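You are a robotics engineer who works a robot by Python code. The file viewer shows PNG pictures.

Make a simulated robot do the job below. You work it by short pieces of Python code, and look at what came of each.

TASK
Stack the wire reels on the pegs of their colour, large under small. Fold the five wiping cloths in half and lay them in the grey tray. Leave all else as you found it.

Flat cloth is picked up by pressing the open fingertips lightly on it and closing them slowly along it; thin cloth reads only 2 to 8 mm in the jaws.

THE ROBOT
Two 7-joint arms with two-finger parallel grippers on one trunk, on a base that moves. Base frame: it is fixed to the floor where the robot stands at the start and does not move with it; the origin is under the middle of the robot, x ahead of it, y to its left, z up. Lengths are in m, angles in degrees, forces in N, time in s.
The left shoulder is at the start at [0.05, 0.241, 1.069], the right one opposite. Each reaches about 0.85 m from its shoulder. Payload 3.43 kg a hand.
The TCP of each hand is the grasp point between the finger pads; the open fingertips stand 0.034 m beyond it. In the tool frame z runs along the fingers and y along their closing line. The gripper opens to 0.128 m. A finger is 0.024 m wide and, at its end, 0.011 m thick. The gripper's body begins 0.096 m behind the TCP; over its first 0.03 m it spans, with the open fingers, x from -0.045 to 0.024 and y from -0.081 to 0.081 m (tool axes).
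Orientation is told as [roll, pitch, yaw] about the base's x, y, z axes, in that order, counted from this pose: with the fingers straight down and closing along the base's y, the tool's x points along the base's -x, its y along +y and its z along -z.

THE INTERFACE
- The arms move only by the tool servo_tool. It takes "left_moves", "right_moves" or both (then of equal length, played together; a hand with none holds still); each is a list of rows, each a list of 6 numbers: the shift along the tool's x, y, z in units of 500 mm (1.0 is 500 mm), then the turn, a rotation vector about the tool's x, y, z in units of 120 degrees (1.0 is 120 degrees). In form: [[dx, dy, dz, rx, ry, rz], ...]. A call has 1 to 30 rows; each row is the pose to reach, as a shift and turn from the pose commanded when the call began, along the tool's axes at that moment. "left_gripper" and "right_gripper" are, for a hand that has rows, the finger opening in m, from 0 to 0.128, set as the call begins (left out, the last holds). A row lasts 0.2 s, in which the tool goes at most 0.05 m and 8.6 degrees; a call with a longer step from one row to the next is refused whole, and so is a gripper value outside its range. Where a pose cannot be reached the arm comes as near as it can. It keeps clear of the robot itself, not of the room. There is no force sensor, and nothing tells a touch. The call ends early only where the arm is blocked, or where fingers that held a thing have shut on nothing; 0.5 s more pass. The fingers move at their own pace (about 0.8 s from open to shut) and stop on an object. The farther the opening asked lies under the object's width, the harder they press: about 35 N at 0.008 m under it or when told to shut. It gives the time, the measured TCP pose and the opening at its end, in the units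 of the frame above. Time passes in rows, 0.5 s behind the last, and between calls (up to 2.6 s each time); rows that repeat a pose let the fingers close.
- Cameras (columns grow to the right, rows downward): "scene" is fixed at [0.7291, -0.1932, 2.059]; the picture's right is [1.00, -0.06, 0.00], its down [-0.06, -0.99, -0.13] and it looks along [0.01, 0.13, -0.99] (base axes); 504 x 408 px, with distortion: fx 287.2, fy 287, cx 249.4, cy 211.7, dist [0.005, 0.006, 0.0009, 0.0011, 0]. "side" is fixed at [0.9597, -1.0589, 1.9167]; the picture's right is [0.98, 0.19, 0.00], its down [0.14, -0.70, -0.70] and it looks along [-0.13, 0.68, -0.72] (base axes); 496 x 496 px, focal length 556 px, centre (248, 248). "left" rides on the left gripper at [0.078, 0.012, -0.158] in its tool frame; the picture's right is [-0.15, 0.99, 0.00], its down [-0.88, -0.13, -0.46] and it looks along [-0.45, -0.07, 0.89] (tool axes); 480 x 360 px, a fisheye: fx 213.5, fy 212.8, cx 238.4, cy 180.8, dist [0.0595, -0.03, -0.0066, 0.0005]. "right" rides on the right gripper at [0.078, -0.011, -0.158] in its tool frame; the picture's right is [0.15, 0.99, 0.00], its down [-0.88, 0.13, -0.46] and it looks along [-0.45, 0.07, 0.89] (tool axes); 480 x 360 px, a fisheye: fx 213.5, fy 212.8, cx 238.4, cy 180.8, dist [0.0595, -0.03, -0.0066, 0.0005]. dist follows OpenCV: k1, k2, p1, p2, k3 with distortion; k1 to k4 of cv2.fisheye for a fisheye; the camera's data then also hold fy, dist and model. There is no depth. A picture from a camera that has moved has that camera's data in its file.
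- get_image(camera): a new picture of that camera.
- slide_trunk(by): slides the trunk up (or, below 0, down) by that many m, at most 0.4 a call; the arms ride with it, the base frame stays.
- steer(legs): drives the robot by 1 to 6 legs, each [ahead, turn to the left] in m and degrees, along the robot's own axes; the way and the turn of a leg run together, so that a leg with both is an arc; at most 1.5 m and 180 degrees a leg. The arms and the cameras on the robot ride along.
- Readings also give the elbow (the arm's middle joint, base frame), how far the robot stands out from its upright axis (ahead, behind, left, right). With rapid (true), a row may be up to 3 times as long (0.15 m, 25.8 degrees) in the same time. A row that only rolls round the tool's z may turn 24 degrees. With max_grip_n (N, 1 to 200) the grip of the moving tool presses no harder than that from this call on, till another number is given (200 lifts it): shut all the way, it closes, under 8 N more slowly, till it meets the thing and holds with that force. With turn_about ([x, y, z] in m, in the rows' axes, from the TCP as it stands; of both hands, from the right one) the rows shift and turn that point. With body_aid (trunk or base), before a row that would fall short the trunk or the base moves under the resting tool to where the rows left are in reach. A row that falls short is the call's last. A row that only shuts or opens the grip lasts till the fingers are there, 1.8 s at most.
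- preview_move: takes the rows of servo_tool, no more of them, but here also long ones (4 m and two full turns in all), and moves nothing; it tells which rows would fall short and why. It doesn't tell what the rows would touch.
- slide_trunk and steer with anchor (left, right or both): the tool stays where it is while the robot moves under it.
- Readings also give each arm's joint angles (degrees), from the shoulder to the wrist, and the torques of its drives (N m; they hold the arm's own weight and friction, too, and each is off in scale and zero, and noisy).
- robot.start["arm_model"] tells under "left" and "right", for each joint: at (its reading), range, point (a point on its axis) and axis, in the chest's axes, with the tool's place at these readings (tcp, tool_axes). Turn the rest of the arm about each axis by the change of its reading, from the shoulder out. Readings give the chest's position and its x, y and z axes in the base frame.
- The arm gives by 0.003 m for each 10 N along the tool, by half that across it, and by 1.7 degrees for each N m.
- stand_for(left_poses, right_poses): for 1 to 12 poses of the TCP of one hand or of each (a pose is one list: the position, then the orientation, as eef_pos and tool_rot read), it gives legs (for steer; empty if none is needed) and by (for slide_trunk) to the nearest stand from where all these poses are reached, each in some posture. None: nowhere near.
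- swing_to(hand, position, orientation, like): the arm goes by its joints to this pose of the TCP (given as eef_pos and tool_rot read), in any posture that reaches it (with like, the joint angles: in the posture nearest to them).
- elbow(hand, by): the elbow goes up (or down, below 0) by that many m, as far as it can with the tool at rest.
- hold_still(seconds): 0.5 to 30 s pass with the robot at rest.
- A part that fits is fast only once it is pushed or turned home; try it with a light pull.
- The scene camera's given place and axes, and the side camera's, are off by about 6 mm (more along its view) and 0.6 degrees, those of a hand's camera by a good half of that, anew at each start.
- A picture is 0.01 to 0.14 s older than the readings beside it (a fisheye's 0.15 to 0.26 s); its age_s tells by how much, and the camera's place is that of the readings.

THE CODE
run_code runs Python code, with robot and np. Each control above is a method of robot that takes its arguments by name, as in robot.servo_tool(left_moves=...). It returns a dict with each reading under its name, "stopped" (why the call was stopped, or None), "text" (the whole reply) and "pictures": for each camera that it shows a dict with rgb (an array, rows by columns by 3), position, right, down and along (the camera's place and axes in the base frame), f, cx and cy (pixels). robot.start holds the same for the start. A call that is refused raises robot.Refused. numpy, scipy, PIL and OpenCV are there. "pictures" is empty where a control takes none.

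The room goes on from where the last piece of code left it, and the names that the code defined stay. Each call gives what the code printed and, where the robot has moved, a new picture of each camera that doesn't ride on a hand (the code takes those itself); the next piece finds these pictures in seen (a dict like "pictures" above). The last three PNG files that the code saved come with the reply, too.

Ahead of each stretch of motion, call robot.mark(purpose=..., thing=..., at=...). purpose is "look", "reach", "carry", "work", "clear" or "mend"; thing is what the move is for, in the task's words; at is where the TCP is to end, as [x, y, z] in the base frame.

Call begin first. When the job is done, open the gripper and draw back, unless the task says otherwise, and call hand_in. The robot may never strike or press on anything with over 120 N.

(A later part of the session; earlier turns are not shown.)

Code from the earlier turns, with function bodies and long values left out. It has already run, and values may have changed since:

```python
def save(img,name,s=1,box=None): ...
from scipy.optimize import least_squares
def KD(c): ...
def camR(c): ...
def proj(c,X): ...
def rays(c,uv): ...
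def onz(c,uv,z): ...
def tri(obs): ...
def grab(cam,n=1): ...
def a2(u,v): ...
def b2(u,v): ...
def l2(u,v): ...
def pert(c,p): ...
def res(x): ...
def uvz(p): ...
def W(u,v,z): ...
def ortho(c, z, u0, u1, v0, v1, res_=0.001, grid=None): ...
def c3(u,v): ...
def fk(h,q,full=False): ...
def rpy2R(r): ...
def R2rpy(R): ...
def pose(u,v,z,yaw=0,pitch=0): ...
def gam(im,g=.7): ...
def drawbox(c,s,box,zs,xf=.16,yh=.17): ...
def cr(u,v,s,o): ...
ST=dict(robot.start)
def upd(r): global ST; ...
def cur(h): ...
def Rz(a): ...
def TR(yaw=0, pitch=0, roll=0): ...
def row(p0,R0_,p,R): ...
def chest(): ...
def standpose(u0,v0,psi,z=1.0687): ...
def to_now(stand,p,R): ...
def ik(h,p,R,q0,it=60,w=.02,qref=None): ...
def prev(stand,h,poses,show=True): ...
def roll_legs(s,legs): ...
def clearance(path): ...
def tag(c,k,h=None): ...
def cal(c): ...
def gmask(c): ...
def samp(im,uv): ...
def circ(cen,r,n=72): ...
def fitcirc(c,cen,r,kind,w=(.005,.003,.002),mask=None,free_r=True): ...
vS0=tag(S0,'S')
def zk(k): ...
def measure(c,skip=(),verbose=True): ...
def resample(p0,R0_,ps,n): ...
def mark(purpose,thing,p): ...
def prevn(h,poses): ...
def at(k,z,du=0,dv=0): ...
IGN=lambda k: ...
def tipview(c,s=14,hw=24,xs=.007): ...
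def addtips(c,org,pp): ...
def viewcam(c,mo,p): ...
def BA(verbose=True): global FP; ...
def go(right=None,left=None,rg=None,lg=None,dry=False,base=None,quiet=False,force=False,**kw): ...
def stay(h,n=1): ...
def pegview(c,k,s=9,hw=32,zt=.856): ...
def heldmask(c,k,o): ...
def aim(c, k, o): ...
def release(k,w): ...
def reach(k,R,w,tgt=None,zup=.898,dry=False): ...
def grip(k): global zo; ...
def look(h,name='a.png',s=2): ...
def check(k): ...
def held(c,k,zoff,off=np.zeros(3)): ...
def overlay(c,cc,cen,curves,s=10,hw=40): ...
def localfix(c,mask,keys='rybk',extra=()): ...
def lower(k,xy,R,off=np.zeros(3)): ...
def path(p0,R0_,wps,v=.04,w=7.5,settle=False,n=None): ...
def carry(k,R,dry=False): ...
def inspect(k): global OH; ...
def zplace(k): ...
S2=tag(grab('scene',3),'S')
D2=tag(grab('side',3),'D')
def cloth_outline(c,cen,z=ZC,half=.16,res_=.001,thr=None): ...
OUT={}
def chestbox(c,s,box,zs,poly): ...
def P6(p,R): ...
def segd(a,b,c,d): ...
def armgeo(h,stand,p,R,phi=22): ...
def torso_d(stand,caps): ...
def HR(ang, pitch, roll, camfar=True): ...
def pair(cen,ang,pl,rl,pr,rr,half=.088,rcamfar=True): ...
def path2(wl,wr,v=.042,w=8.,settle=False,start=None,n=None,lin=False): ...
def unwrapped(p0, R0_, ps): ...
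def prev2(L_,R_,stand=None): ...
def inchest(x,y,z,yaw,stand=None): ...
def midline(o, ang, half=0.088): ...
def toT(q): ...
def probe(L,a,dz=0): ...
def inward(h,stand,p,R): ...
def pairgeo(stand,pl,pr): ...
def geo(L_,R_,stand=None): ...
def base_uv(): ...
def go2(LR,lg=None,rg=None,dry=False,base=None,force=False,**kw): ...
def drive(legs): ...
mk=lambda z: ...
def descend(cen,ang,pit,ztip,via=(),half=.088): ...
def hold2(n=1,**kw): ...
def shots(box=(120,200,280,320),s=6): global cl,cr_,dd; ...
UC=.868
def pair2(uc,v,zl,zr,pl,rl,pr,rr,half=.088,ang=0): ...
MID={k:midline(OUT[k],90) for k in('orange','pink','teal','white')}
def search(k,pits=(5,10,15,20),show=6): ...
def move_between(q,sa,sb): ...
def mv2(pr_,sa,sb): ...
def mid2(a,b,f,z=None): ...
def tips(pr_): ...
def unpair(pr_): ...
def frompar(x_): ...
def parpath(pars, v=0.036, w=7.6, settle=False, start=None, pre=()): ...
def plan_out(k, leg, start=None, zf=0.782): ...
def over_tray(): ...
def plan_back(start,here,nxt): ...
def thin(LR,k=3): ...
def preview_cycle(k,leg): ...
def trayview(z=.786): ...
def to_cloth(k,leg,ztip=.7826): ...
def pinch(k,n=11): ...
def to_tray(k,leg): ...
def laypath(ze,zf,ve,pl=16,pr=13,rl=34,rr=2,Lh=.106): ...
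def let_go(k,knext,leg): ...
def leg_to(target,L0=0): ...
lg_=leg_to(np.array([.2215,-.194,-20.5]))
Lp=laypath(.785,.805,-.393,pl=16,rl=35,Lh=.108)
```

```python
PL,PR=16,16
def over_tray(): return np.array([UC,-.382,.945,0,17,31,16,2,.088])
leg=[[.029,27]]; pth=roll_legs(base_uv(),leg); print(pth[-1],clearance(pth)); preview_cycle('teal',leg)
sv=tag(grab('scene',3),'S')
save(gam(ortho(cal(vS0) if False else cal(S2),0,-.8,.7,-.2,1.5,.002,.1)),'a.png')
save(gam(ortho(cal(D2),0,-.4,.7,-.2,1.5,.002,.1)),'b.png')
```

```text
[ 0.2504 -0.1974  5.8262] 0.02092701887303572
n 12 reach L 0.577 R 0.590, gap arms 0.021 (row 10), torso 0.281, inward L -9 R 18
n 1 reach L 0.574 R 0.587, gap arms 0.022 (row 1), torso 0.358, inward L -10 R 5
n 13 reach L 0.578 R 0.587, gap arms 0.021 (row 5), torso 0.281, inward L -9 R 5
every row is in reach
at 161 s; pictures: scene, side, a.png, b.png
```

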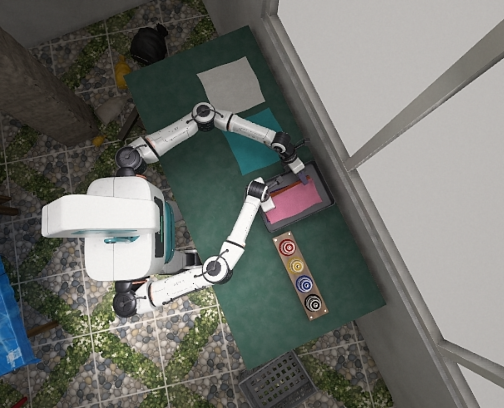

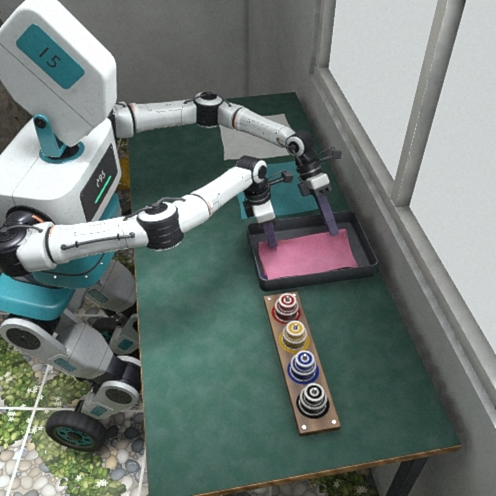

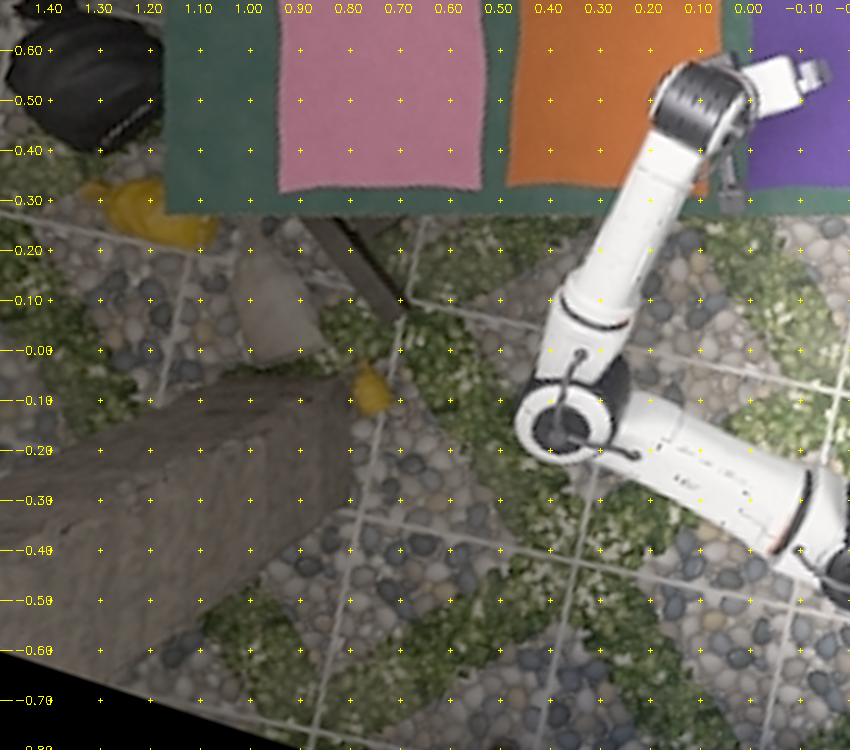

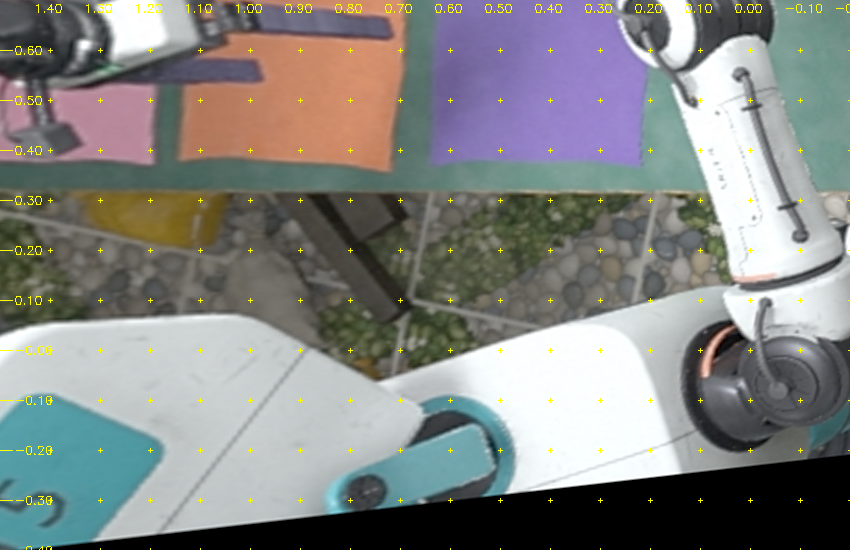

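```python
leg=[[.027,26.5]]
let_go('pink','teal',leg); to_cloth('teal',leg,ztip=.7830); cl=look('left','a.png'); cr_=look('right','b.png'); sv,dv=trayview(.79)
```

```text
left tip [ 0.9563 -0.2803  0.8213] off cmd mm [ 0.1 -0.3  0.3] w 0.0182
right tip [ 0.7798 -0.28    0.814 ] off cmd mm [-0.2 -0.  -0. ] w 0.0224
t 161.7 None
[[ 0.956 -0.266  0.831  0.78  -0.266  0.829]
 [ 0.956 -0.262  0.864  0.779 -0.267  0.864]
 [ 0.952 -0.26   0.877  0.778 -0.287  0.877]
 [ 0.947 -0.257  0.884  0.777 -0.304  0.884]
 [ 0.941 -0.25   0.885  0.778 -0.317  0.885]
 [ 0.934 -0.243  0.885  0.78  -0.328  0.885]
 [ 0.927 -0.236  0.884  0.783 -0.338  0.884]
 [ 0.918 -0.229  0.883  0.787 -0.346  0.883]
 [ 0.909 -0.223  0.88   0.791 -0.354  0.88 ]
 [ 0.898 -0.217  0.877  0.797 -0.361  0.877]
 [ 0.888 -0.212  0.872  0.803 -0.366  0.872]
 [ 0.884 -0.21   0.869  0.805 -0.368  0.869]]
left tip [ 0.8835 -0.2102  0.8694] err mm [0.1 0.2 0.2] deg 0.4 w 0.0182 q [99.4, 13.3, -98.4, 46.1, -93.4, 99.1, 115.2]
right tip [ 0.8049 -0.3679  0.869 ] err mm [ 0.  -0.  -0.2] deg 0.3 w 0.0224 q [95.8, -4.2, -88.6, 34.5, -75.7, 84.3, -45.7]
legs [[0.027, 26.5]] clearance 0.023 aim [ 0.2484 -0.1972  5.3262]
at [ 0.2487 -0.198   4.8477] z 1.0679 t 166.4 None {}
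n 6 reach L 0.574 R 0.593, gap arms 0.022 (row 3), torso 0.360, inward L -11 R 8
left tip [0.848  0.0831 0.7847] err mm [-0.2  0.1  1.7] deg 0.2 w 0.0482 q [91.8, 15.0, -100.4, 49.1, -96.3, 91.4, 119.0]
right tip [ 0.8479 -0.0923  0.7852] err mm [-0.1  0.8  2.2] deg 0.3 w 0.0482 q [87.9, -4.7, -91.2, 34.9, -78.6, 76.7, -47.0]
at 168 s; pictures: scene, side, a.png, b.png, c.png
```

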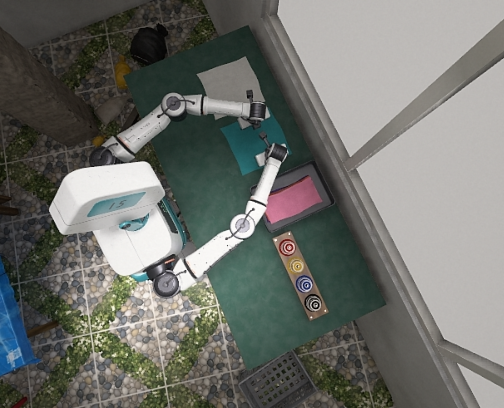

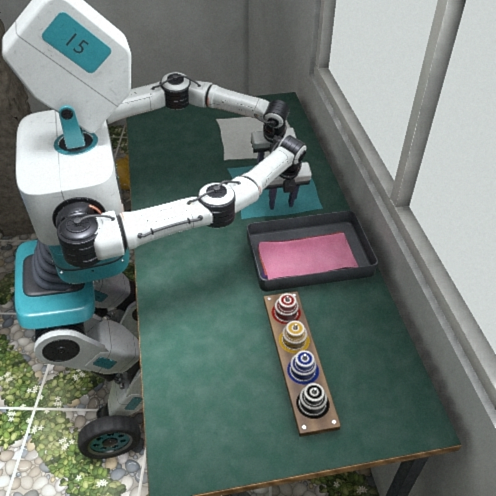

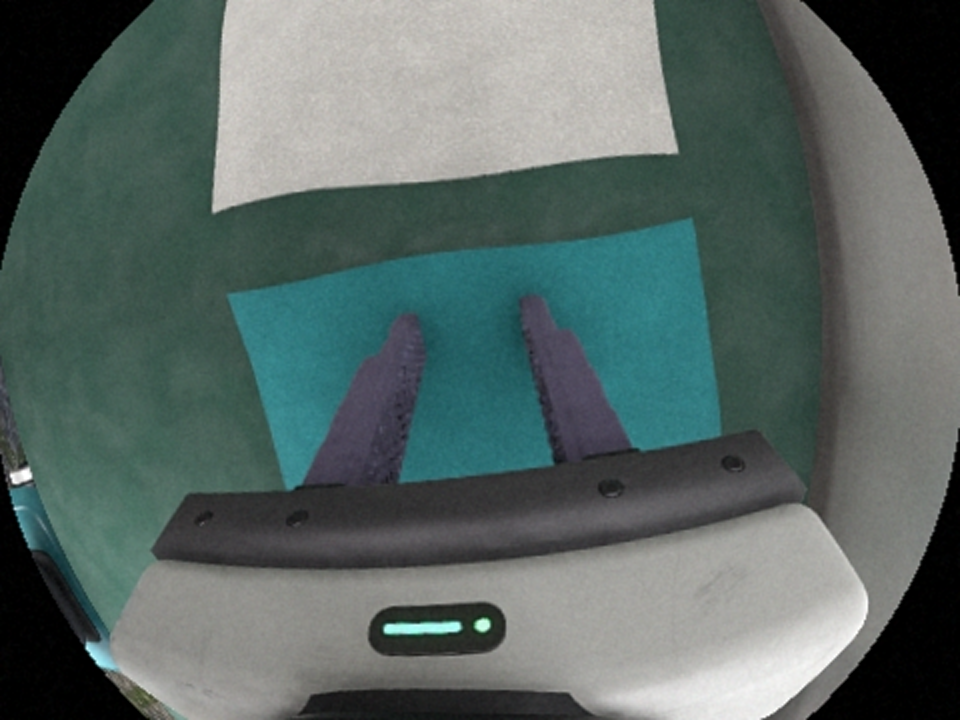

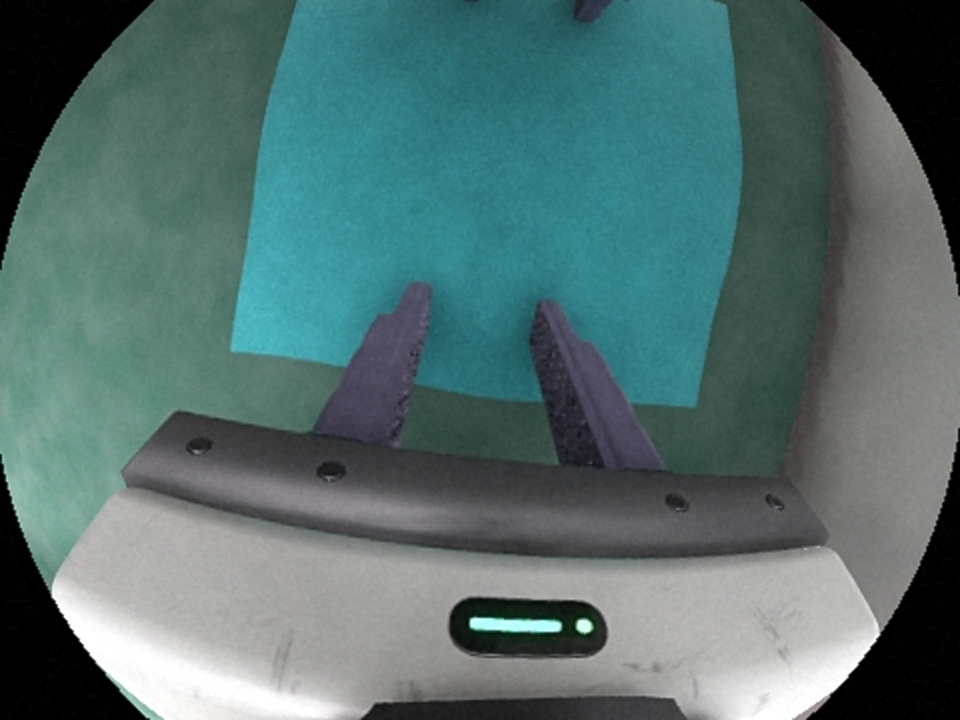

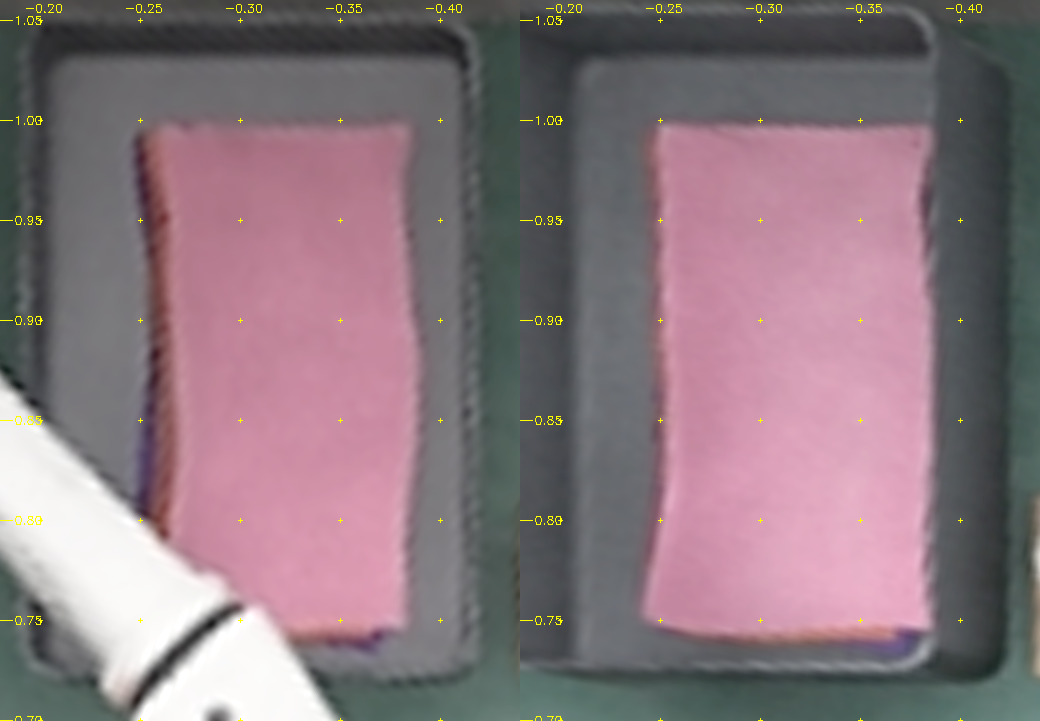

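```python
print(ST['time']); pinch('teal',5); cl=look('left','a.png'); cr_=look('right','b.png')
```

```text
167.8
left tip [0.8476 0.0827 0.7846] off cmd mm [-0.5 -0.1  1.6] w 0.0023
right tip [ 0.8474 -0.0927  0.7853] off cmd mm [-0.8  0.3  2.2] w 0.0026
t 172.4 None
at 172 s; pictures: scene, side, a.png, b.png
```

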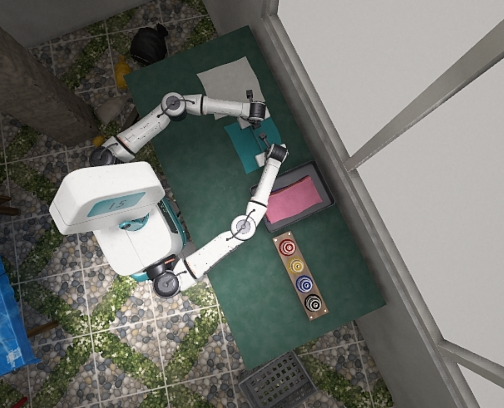

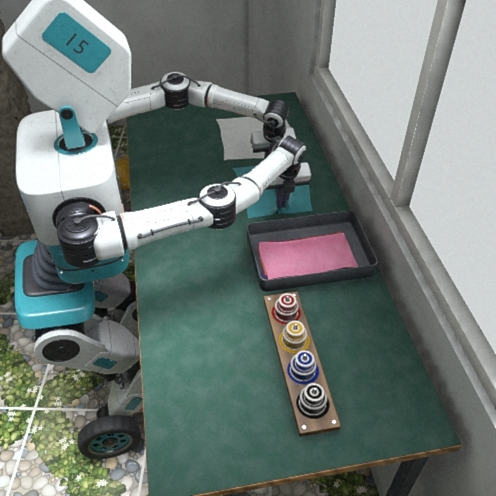

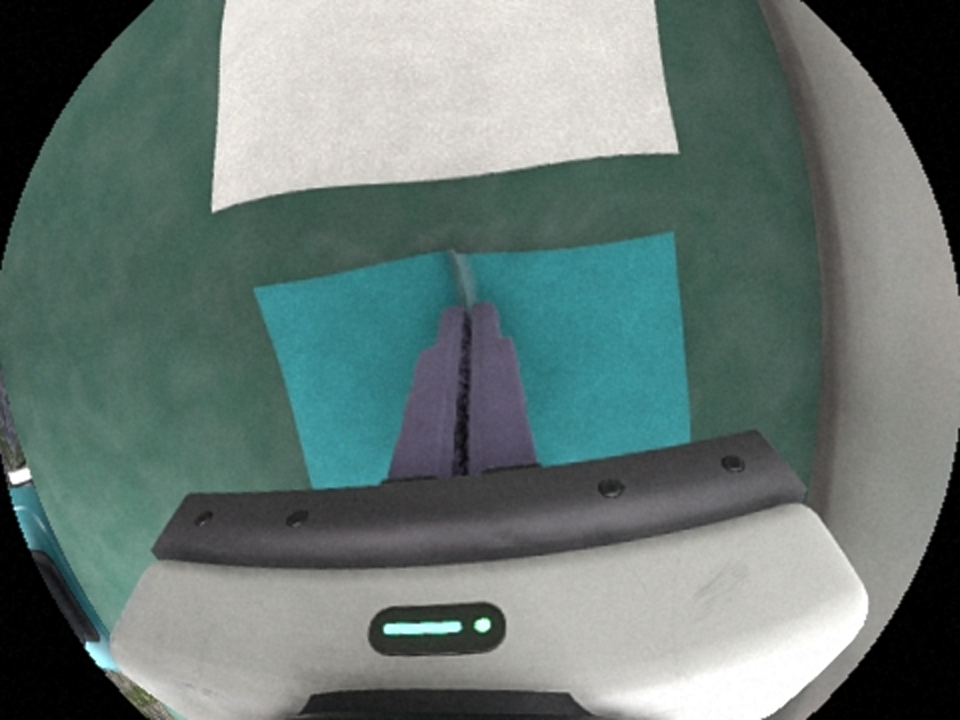

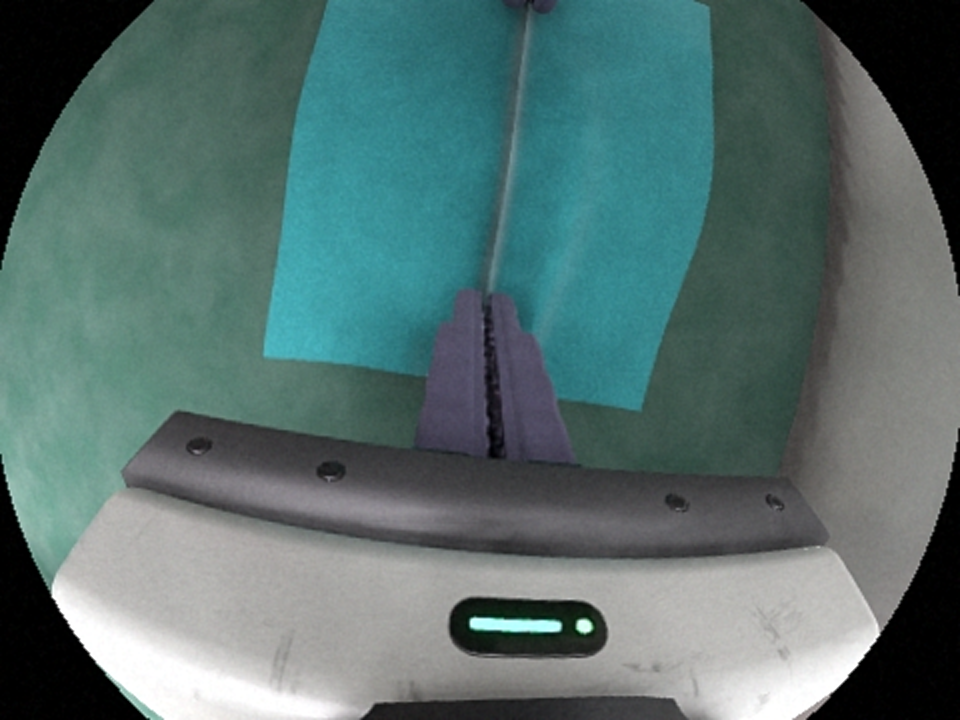

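```python
lg_=leg_to(np.array([.2205,-.194,-21.])); print(lg_,clearance(roll_legs(base_uv(),lg_)))
to_tray('teal',lg_); shots((200,150,400,310),5)
```

```text
[[-0.028045420589976805, -25.870809461568225]] 0.02421996416915173
n 13 reach L 0.580 R 0.593, gap arms 0.021 (row 5), torso 0.283, inward L -10 R 8
left tip [ 0.9599 -0.0494  0.9572] err mm [-0.6  0.8  0.4] deg 0.2 w 0.0023 q [99.5, 14.4, -82.5, 44.5, -87.7, 73.4, 55.4]
right tip [ 0.8024 -0.1261  0.9566] err mm [ 0.   0.9 -0.2] deg 0.4 w 0.0023 q [111.5, 5.5, -94.3, 69.1, -81.2, 85.7, 42.3]
legs [[-0.028, -25.871]] clearance 0.024 aim [  0.2211  -0.1937 -20.9975]
at [  0.2209  -0.1937 -21.0821] z 1.0679 t 177.6 None {}
[ 0.8377 -0.3719  0.957   0.1109 15.7383 26.023  15.3101  2.2303  0.0875] 0.0023 0.0023
at 180 s; pictures: scene, side, a.png, b.png, c.png
```

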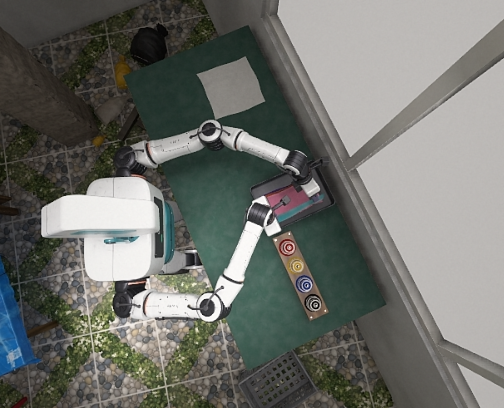

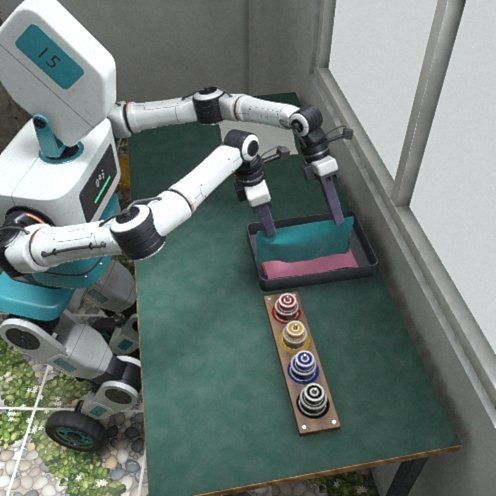

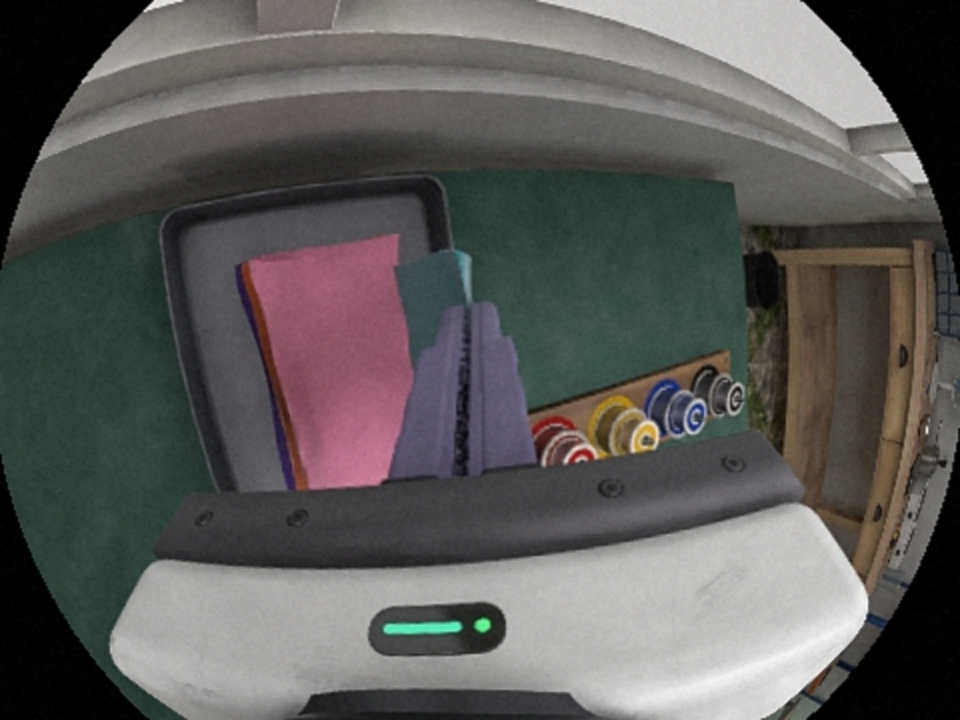

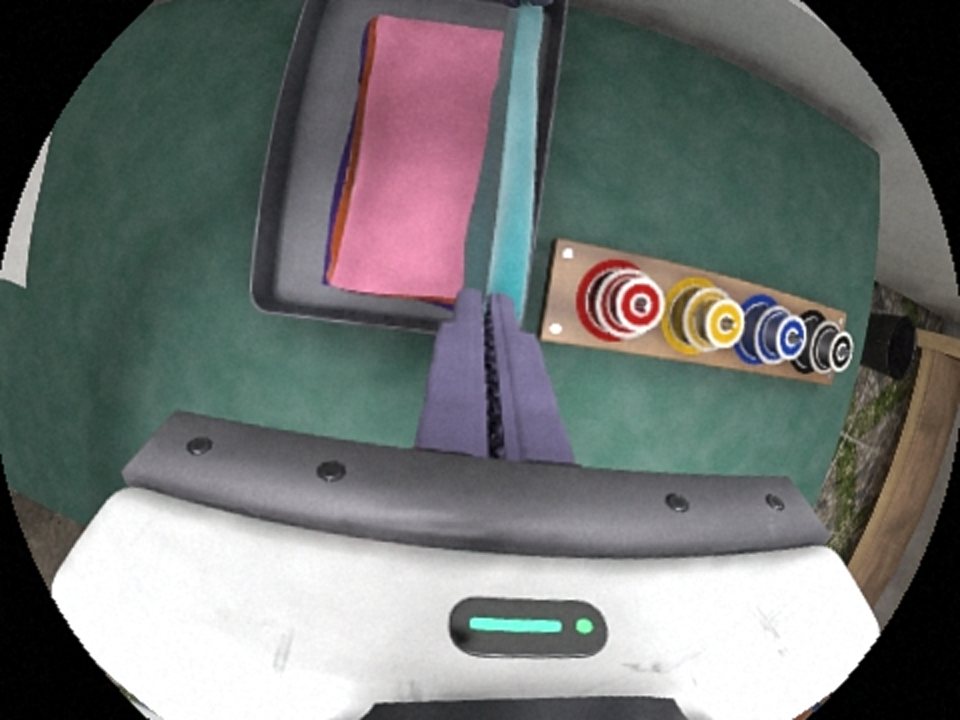

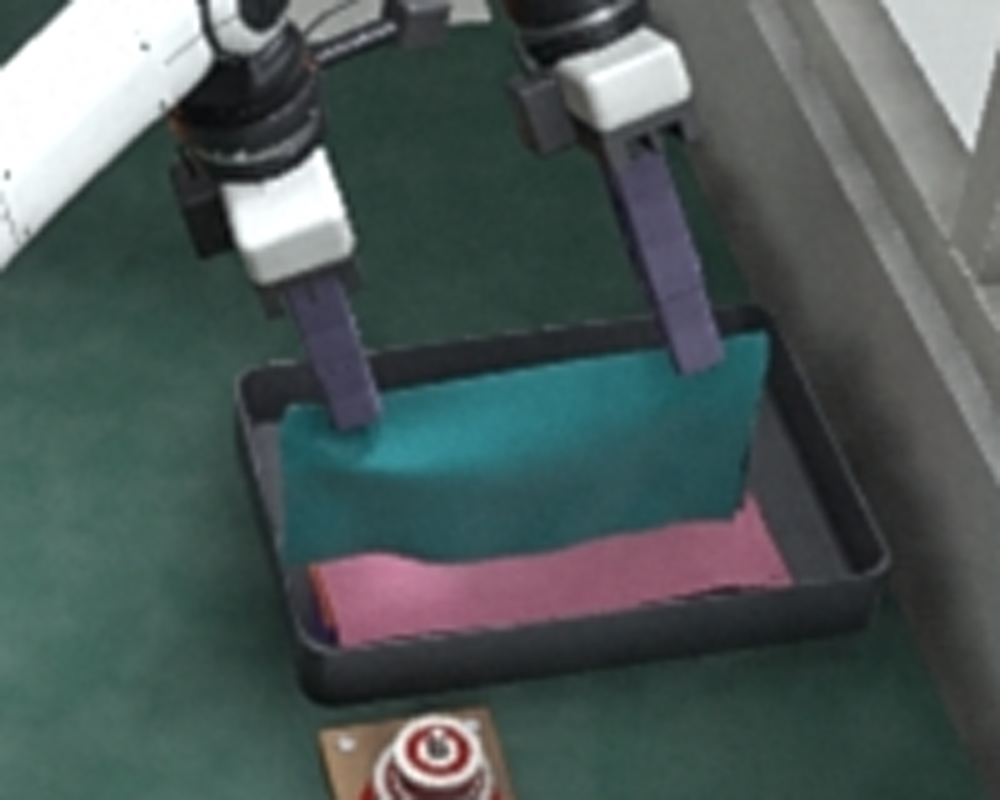

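```python
Lp=laypath(.785,.809,-.397,pl=17,pr=15,rl=35,Lh=.106); geo(*Lp); go2(Lp); shots((220,170,400,310),6)
```

```text
n 13 reach L 0.596 R 0.554, gap arms 0.054 (row 1), torso 0.279, inward L -6 R 13
left tip [ 0.9552 -0.2847  0.8248] err mm [-0.8 -0.6 -0.2] deg 0.3 w 0.0023 q [81.5, 35.2, -80.0, 61.9, -87.2, 54.1, 48.7]
right tip [ 0.7805 -0.2842  0.8181] err mm [ 0.4 -0.2  0.1] deg 0.3 w 0.0023 q [98.0, -10.4, -100.9, 57.7, -89.4, 74.9, 47.5]
at 183 s; pictures: scene, side, a.png, b.png, c.png
```

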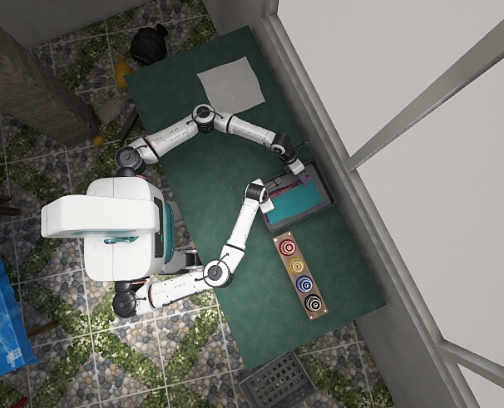

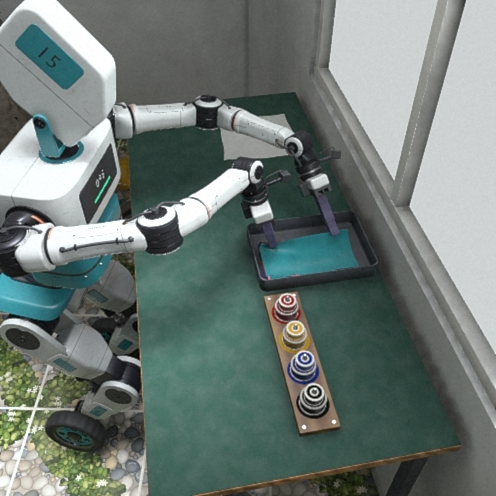

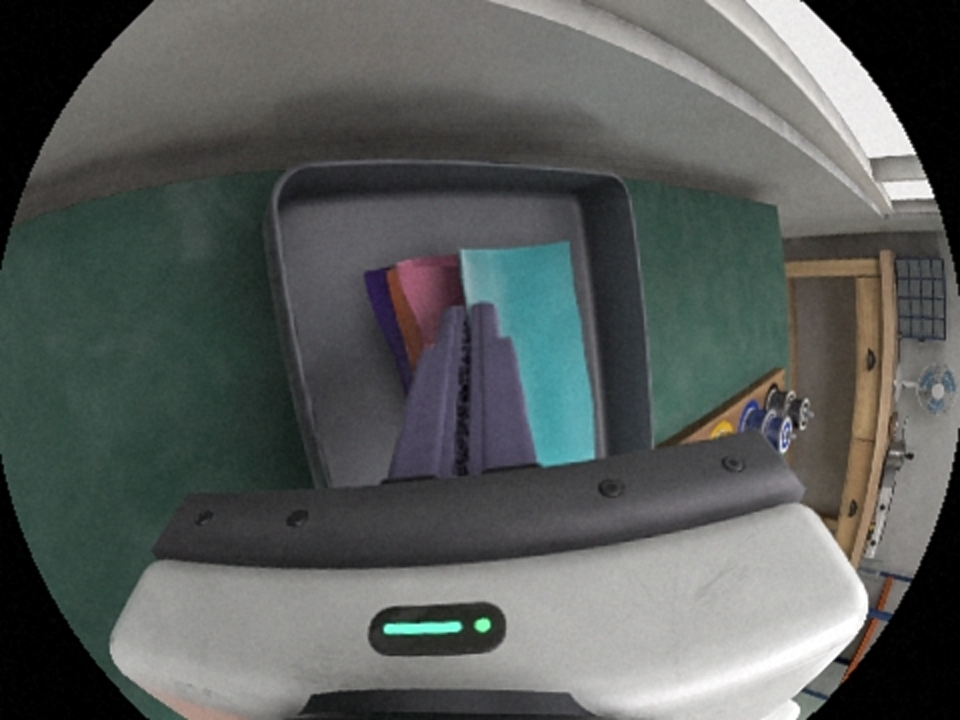

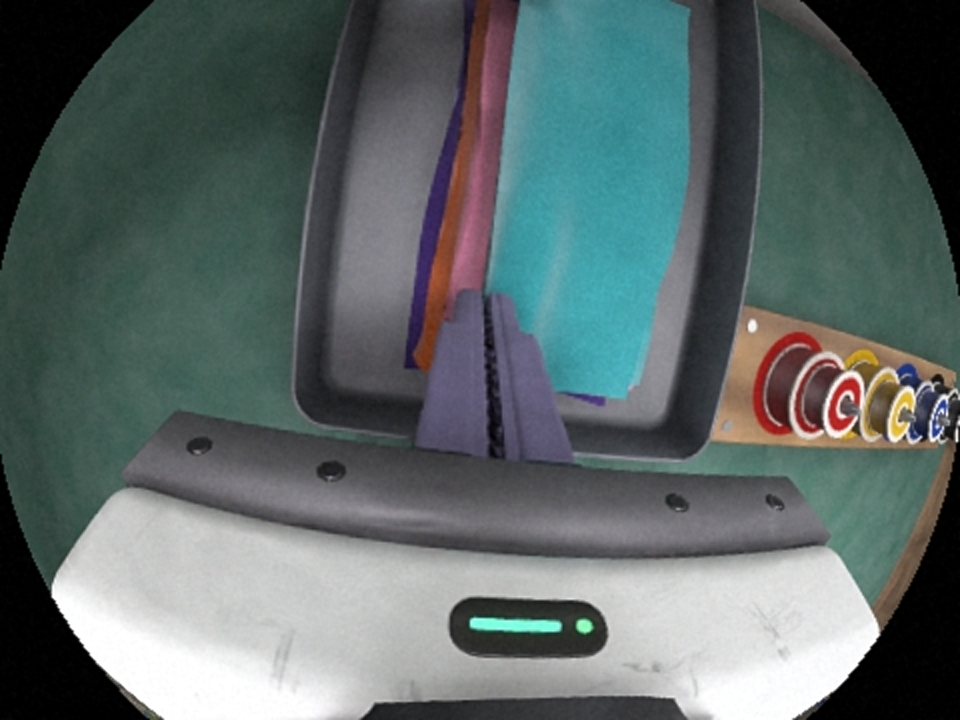

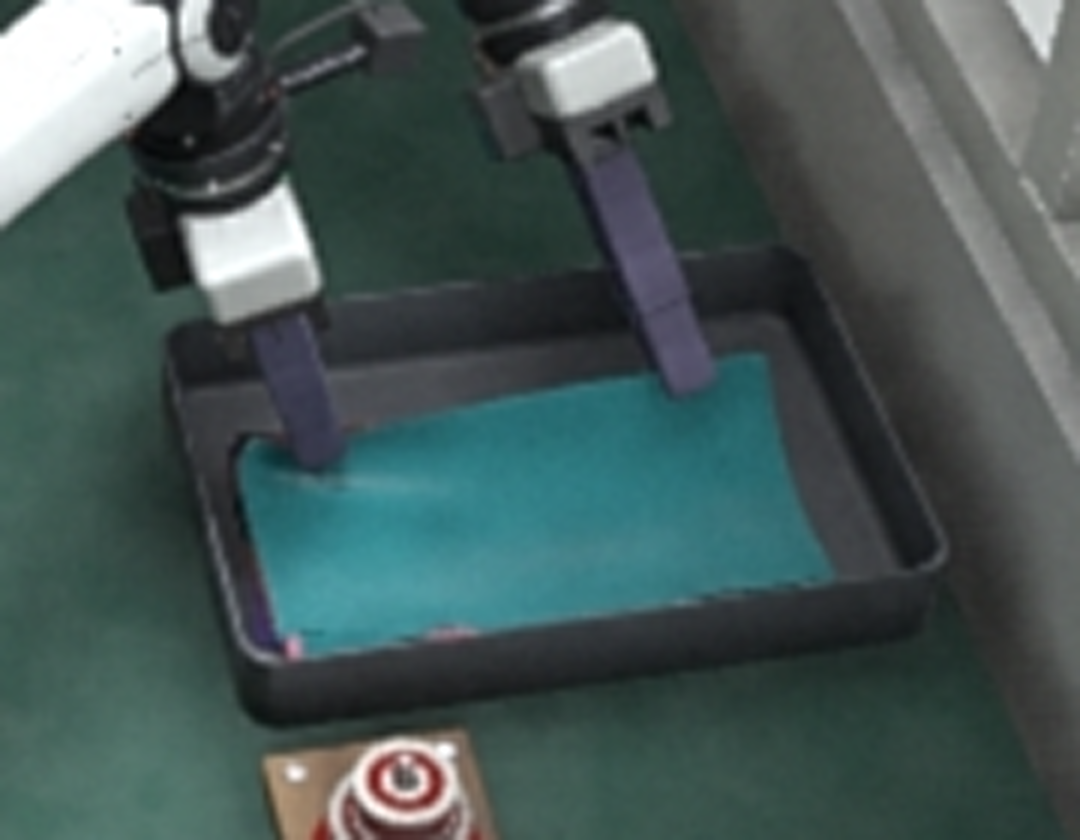

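```python
def route(target,hd=88,u_mid=.138):
    s=base_uv(); mk=lambda z:[[z[0],hd-s[2]],[z[1],0],[z[2],target[2]-hd]]
    def f(z):
        p=roll_legs(s,mk(z)); return np.r_[p[-1,:2]-target[:2],p[79,0]-u_mid]
    return [[float(a),float(b)] for a,b in mk(least_squares(f,[-.1,.1,.1]).x)]
leg=route(np.array([.245,.10,4.])); pth=roll_legs(base_uv(),leg); print(np.round(leg,3),pth[-1],clearance(pth),clearance(pth[-1:]))
preview_cycle('white',leg)
nxt=standpose(*pth[-1]); cen,ang,_=MID['white']; rd=pair((*cen,.87),ang,PL,0,PR,0)
sw=np.array([[uvz(t) for t in tips(mv2(rd,nxt,standpose(*q)))] for q in pth[::6]]); print(sw[:,:,:2].reshape(-1,4).round(2))
```

```text
[[ -0.128 109.111]
 [  0.243   0.   ]
 [  0.169 -84.   ]] [0.245 0.1   4.   ] 0.027922470196258875 0.03019961160016682
n 11 reach L 0.577 R 0.595, gap arms 0.021 (row 9), torso 0.274, inward L -11 R 15
n 1 reach L 0.575 R 0.593, gap arms 0.022 (row 1), torso 0.359, inward L -11 R 8
n 13 reach L 0.580 R 0.592, gap arms 0.021 (row 5), torso 0.283, inward L -10 R 8
every row is in reach
[[ 0.89 -0.17  0.81 -0.33]
 [ 0.83  0.02  0.81 -0.15]
 [ 0.73  0.19  0.75  0.01]
 [ 0.58  0.32  0.65  0.16]
 [ 0.4   0.41  0.52  0.27]
 [ 0.21  0.44  0.36  0.34]
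 [ 0.01  0.41  0.18  0.36]
 [-0.08  0.4   0.09  0.37]
 [-0.08  0.44  0.1   0.41]
 [-0.08  0.47  0.1   0.45]
 [-0.08  0.51  0.1   0.48]
 [-0.07  0.54  0.1   0.52]
 [-0.07  0.58  0.1   0.55]
 [-0.07  0.62  0.1   0.59]
 [ 0.05  0.67  0.22  0.61]
 [ 0.2   0.7   0.35  0.61]
 [ 0.36  0.69  0.49  0.57]
 [ 0.51  0.65  0.61  0.51]
 [ 0.65  0.58  0.71  0.41]
 [ 0.77  0.48  0.8   0.3 ]]
at 183 s; pictures: scene, side
```

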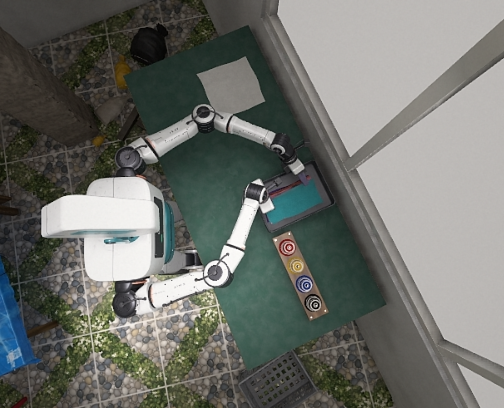

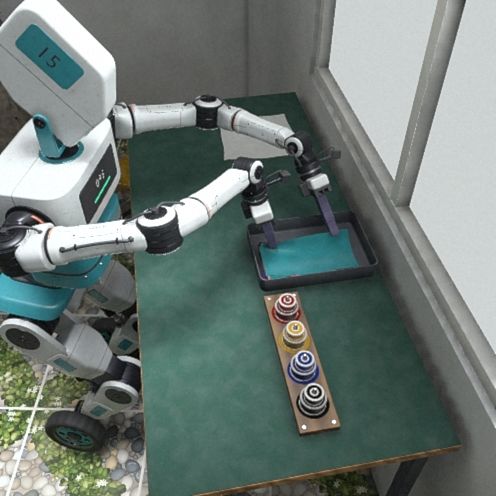

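```python
leg=route(np.array([.248,.10,4.]),hd=80,u_mid=.138); pth=roll_legs(base_uv(),leg); print(np.round(leg,3),clearance(pth))
let_go('teal','white',leg)
mark('reach','white wiping cloth',pair((*MID['white'][0],.783),MID['white'][1],PL,0,PR,0)[1][0]); drive(leg)
cen,ang,_=MID['white']; pin=pair((*cen,.783),ang,PL,0,PR,0); geo([pin[0]],[pin[1]])
cl=look('left','a.png'); cr_=look('right','b.png'); sv,dv=trayview(.79)
```

```text
[[ -0.17  101.111]
 [  0.272   0.   ]
 [  0.159 -76.   ]] 0.027190986449893317
left tip [ 0.956  -0.2839  0.8252] off cmd mm [-0.1  0.1  0.2] w 0.0182
right tip [ 0.7795 -0.2846  0.818 ] off cmd mm [-0.6 -0.5 -0. ] w 0.0224
t 183.6 None
[[ 0.956 -0.27   0.836  0.779 -0.27   0.835]
 [ 0.955 -0.265  0.869  0.779 -0.274  0.869]
 [ 0.951 -0.262  0.88   0.777 -0.294  0.88 ]
 [ 0.945 -0.256  0.885  0.777 -0.31   0.885]
 [ 0.939 -0.246  0.885  0.779 -0.32   0.885]
 [ 0.931 -0.236  0.885  0.782 -0.33   0.885]
 [ 0.922 -0.227  0.883  0.785 -0.338  0.883]
 [ 0.912 -0.219  0.881  0.79  -0.346  0.881]
 [ 0.902 -0.211  0.877  0.795 -0.352  0.877]
 [ 0.891 -0.204  0.872  0.802 -0.356  0.872]
 [ 0.886 -0.202  0.869  0.804 -0.358  0.869]]
left tip [ 0.8856 -0.2026  0.8695] err mm [-0.4 -0.8  0.3] deg 0.2 w 0.0182 q [97.5, 14.7, -93.5, 47.0, -98.2, 100.8, 113.8]
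right tip [ 0.8046 -0.3574  0.8693] err mm [0.5 0.1 0.1] deg 0.5 w 0.0224 q [95.5, -5.2, -87.4, 34.5, -77.3, 84.3, -43.3]
legs [[-0.17, 101.111], [0.272, 0.0], [0.159, -76.0]] clearance 0.027 aim [0.248  0.1    4.0057]
at [0.261  0.098  1.4752] z 1.0679 t 195.6 None {'cut short': 'leg 1'}
n 1 reach L 0.548 R 0.590, gap arms 0.022 (row 1), torso 0.341, inward L -20 R 10
at 196 s; pictures: scene, side, a.png, b.png, c.png
```

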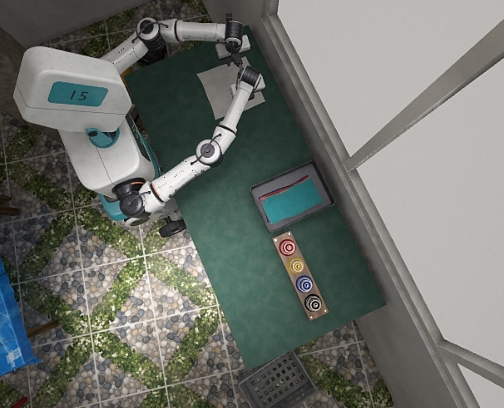

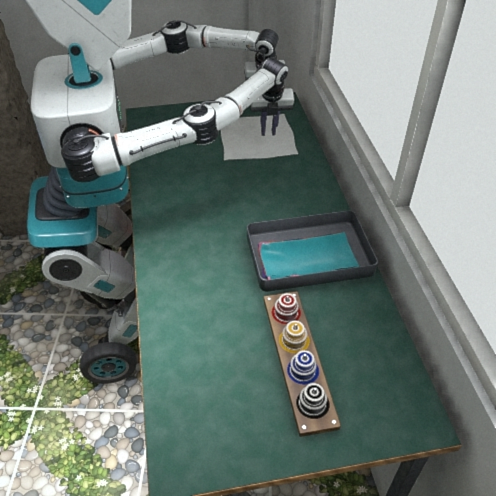

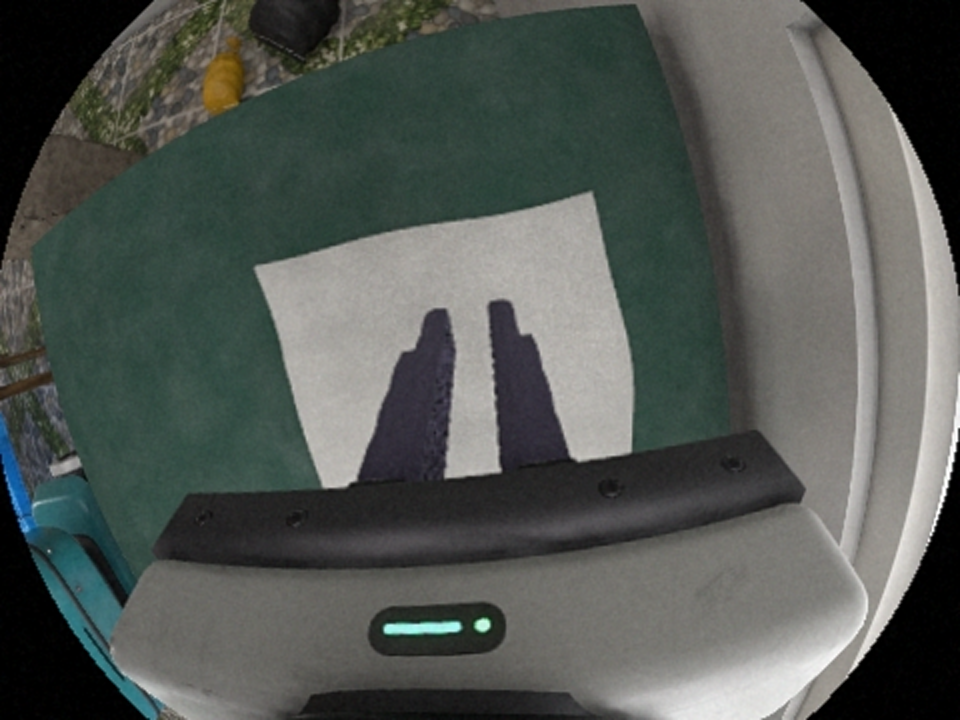

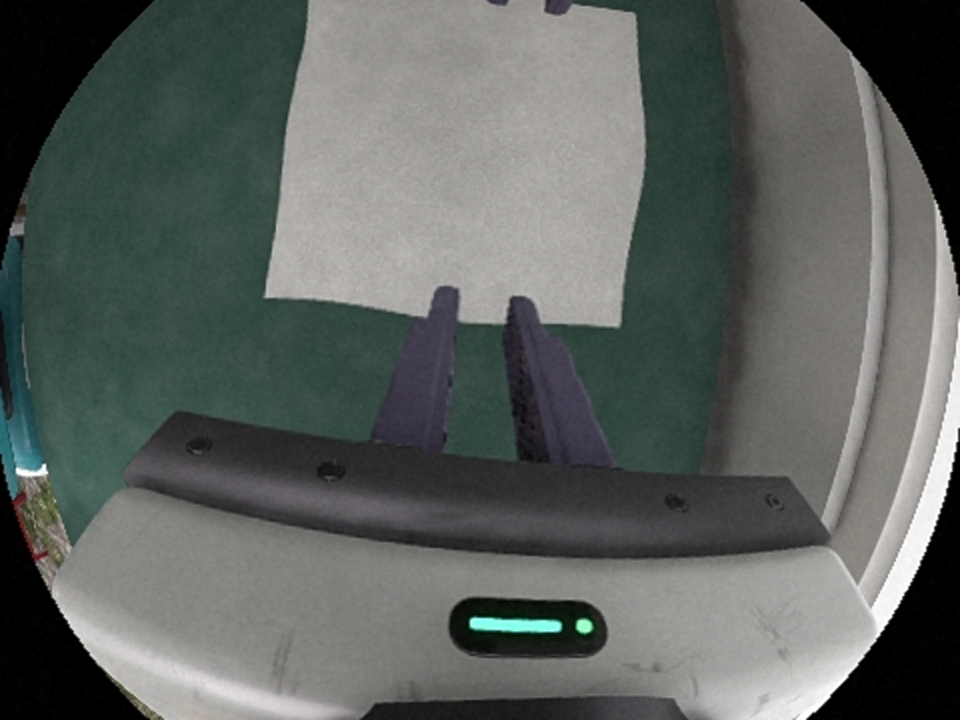

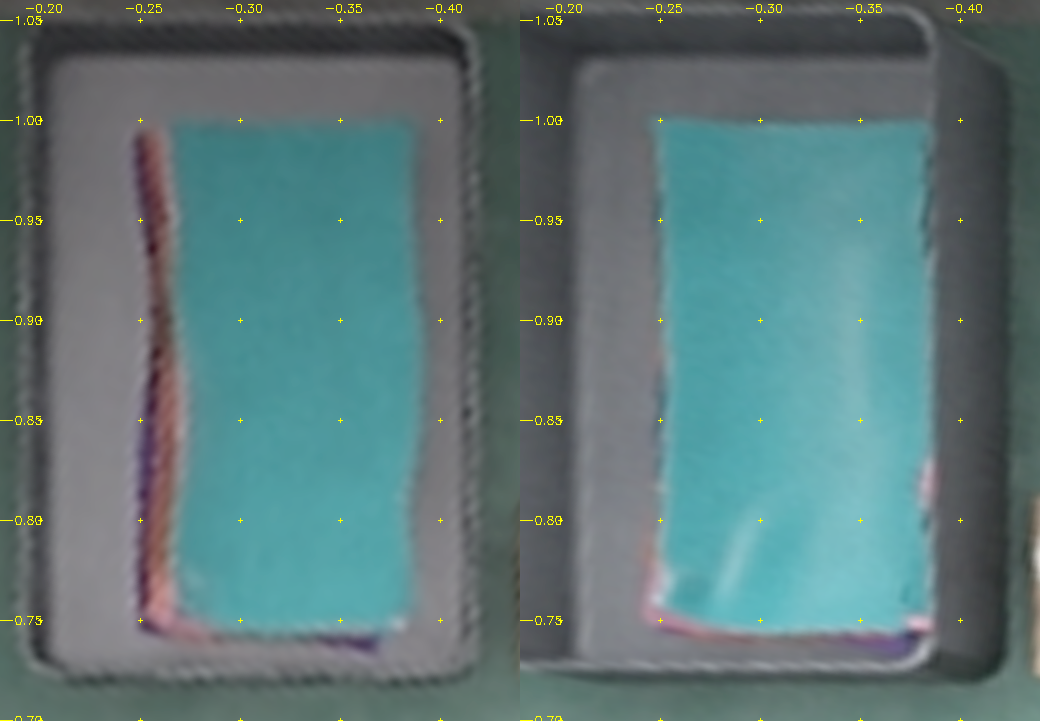

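```python
print([uvz(onz(cal(cr_),l2(*q),.7805)[0])[:2] for q in [(265,297),(621,327),(636,13)]],[uvz(onz(cal(cl),l2(*q),.7805)[0])[:2] for q in [(254,266),(593,191)]],OUT['white']['corners'])
to_cloth('white',None,ztip=.7836); cl=look('left','a.png'); cr_=look('right','b.png')
```

```text
[array([0.7131, 0.1712]), array([0.9665, 0.1602]), array([0.9742, 0.4092])] [array([0.7205, 0.4205]), array([0.9732, 0.4088])] [[0.725 0.422]
 [0.975 0.41 ]
 [0.966 0.162]
 [0.715 0.174]]
n 6 reach L 0.564 R 0.592, gap arms 0.022 (row 2), torso 0.341, inward L -15 R 10
left tip [0.8537 0.3746 0.7846] err mm [-0.3 -0.6  1. ] deg 0.0 w 0.0482 q [90.1, 23.9, -95.3, 60.3, -100.8, 94.0, 122.3]
right tip [0.846  0.1988 0.7851] err mm [-0.  -0.5  1.5] deg 0.1 w 0.0482 q [87.6, -7.0, -90.4, 37.5, -80.5, 76.3, -43.0]
at 197 s; pictures: scene, side, a.png, b.png
```

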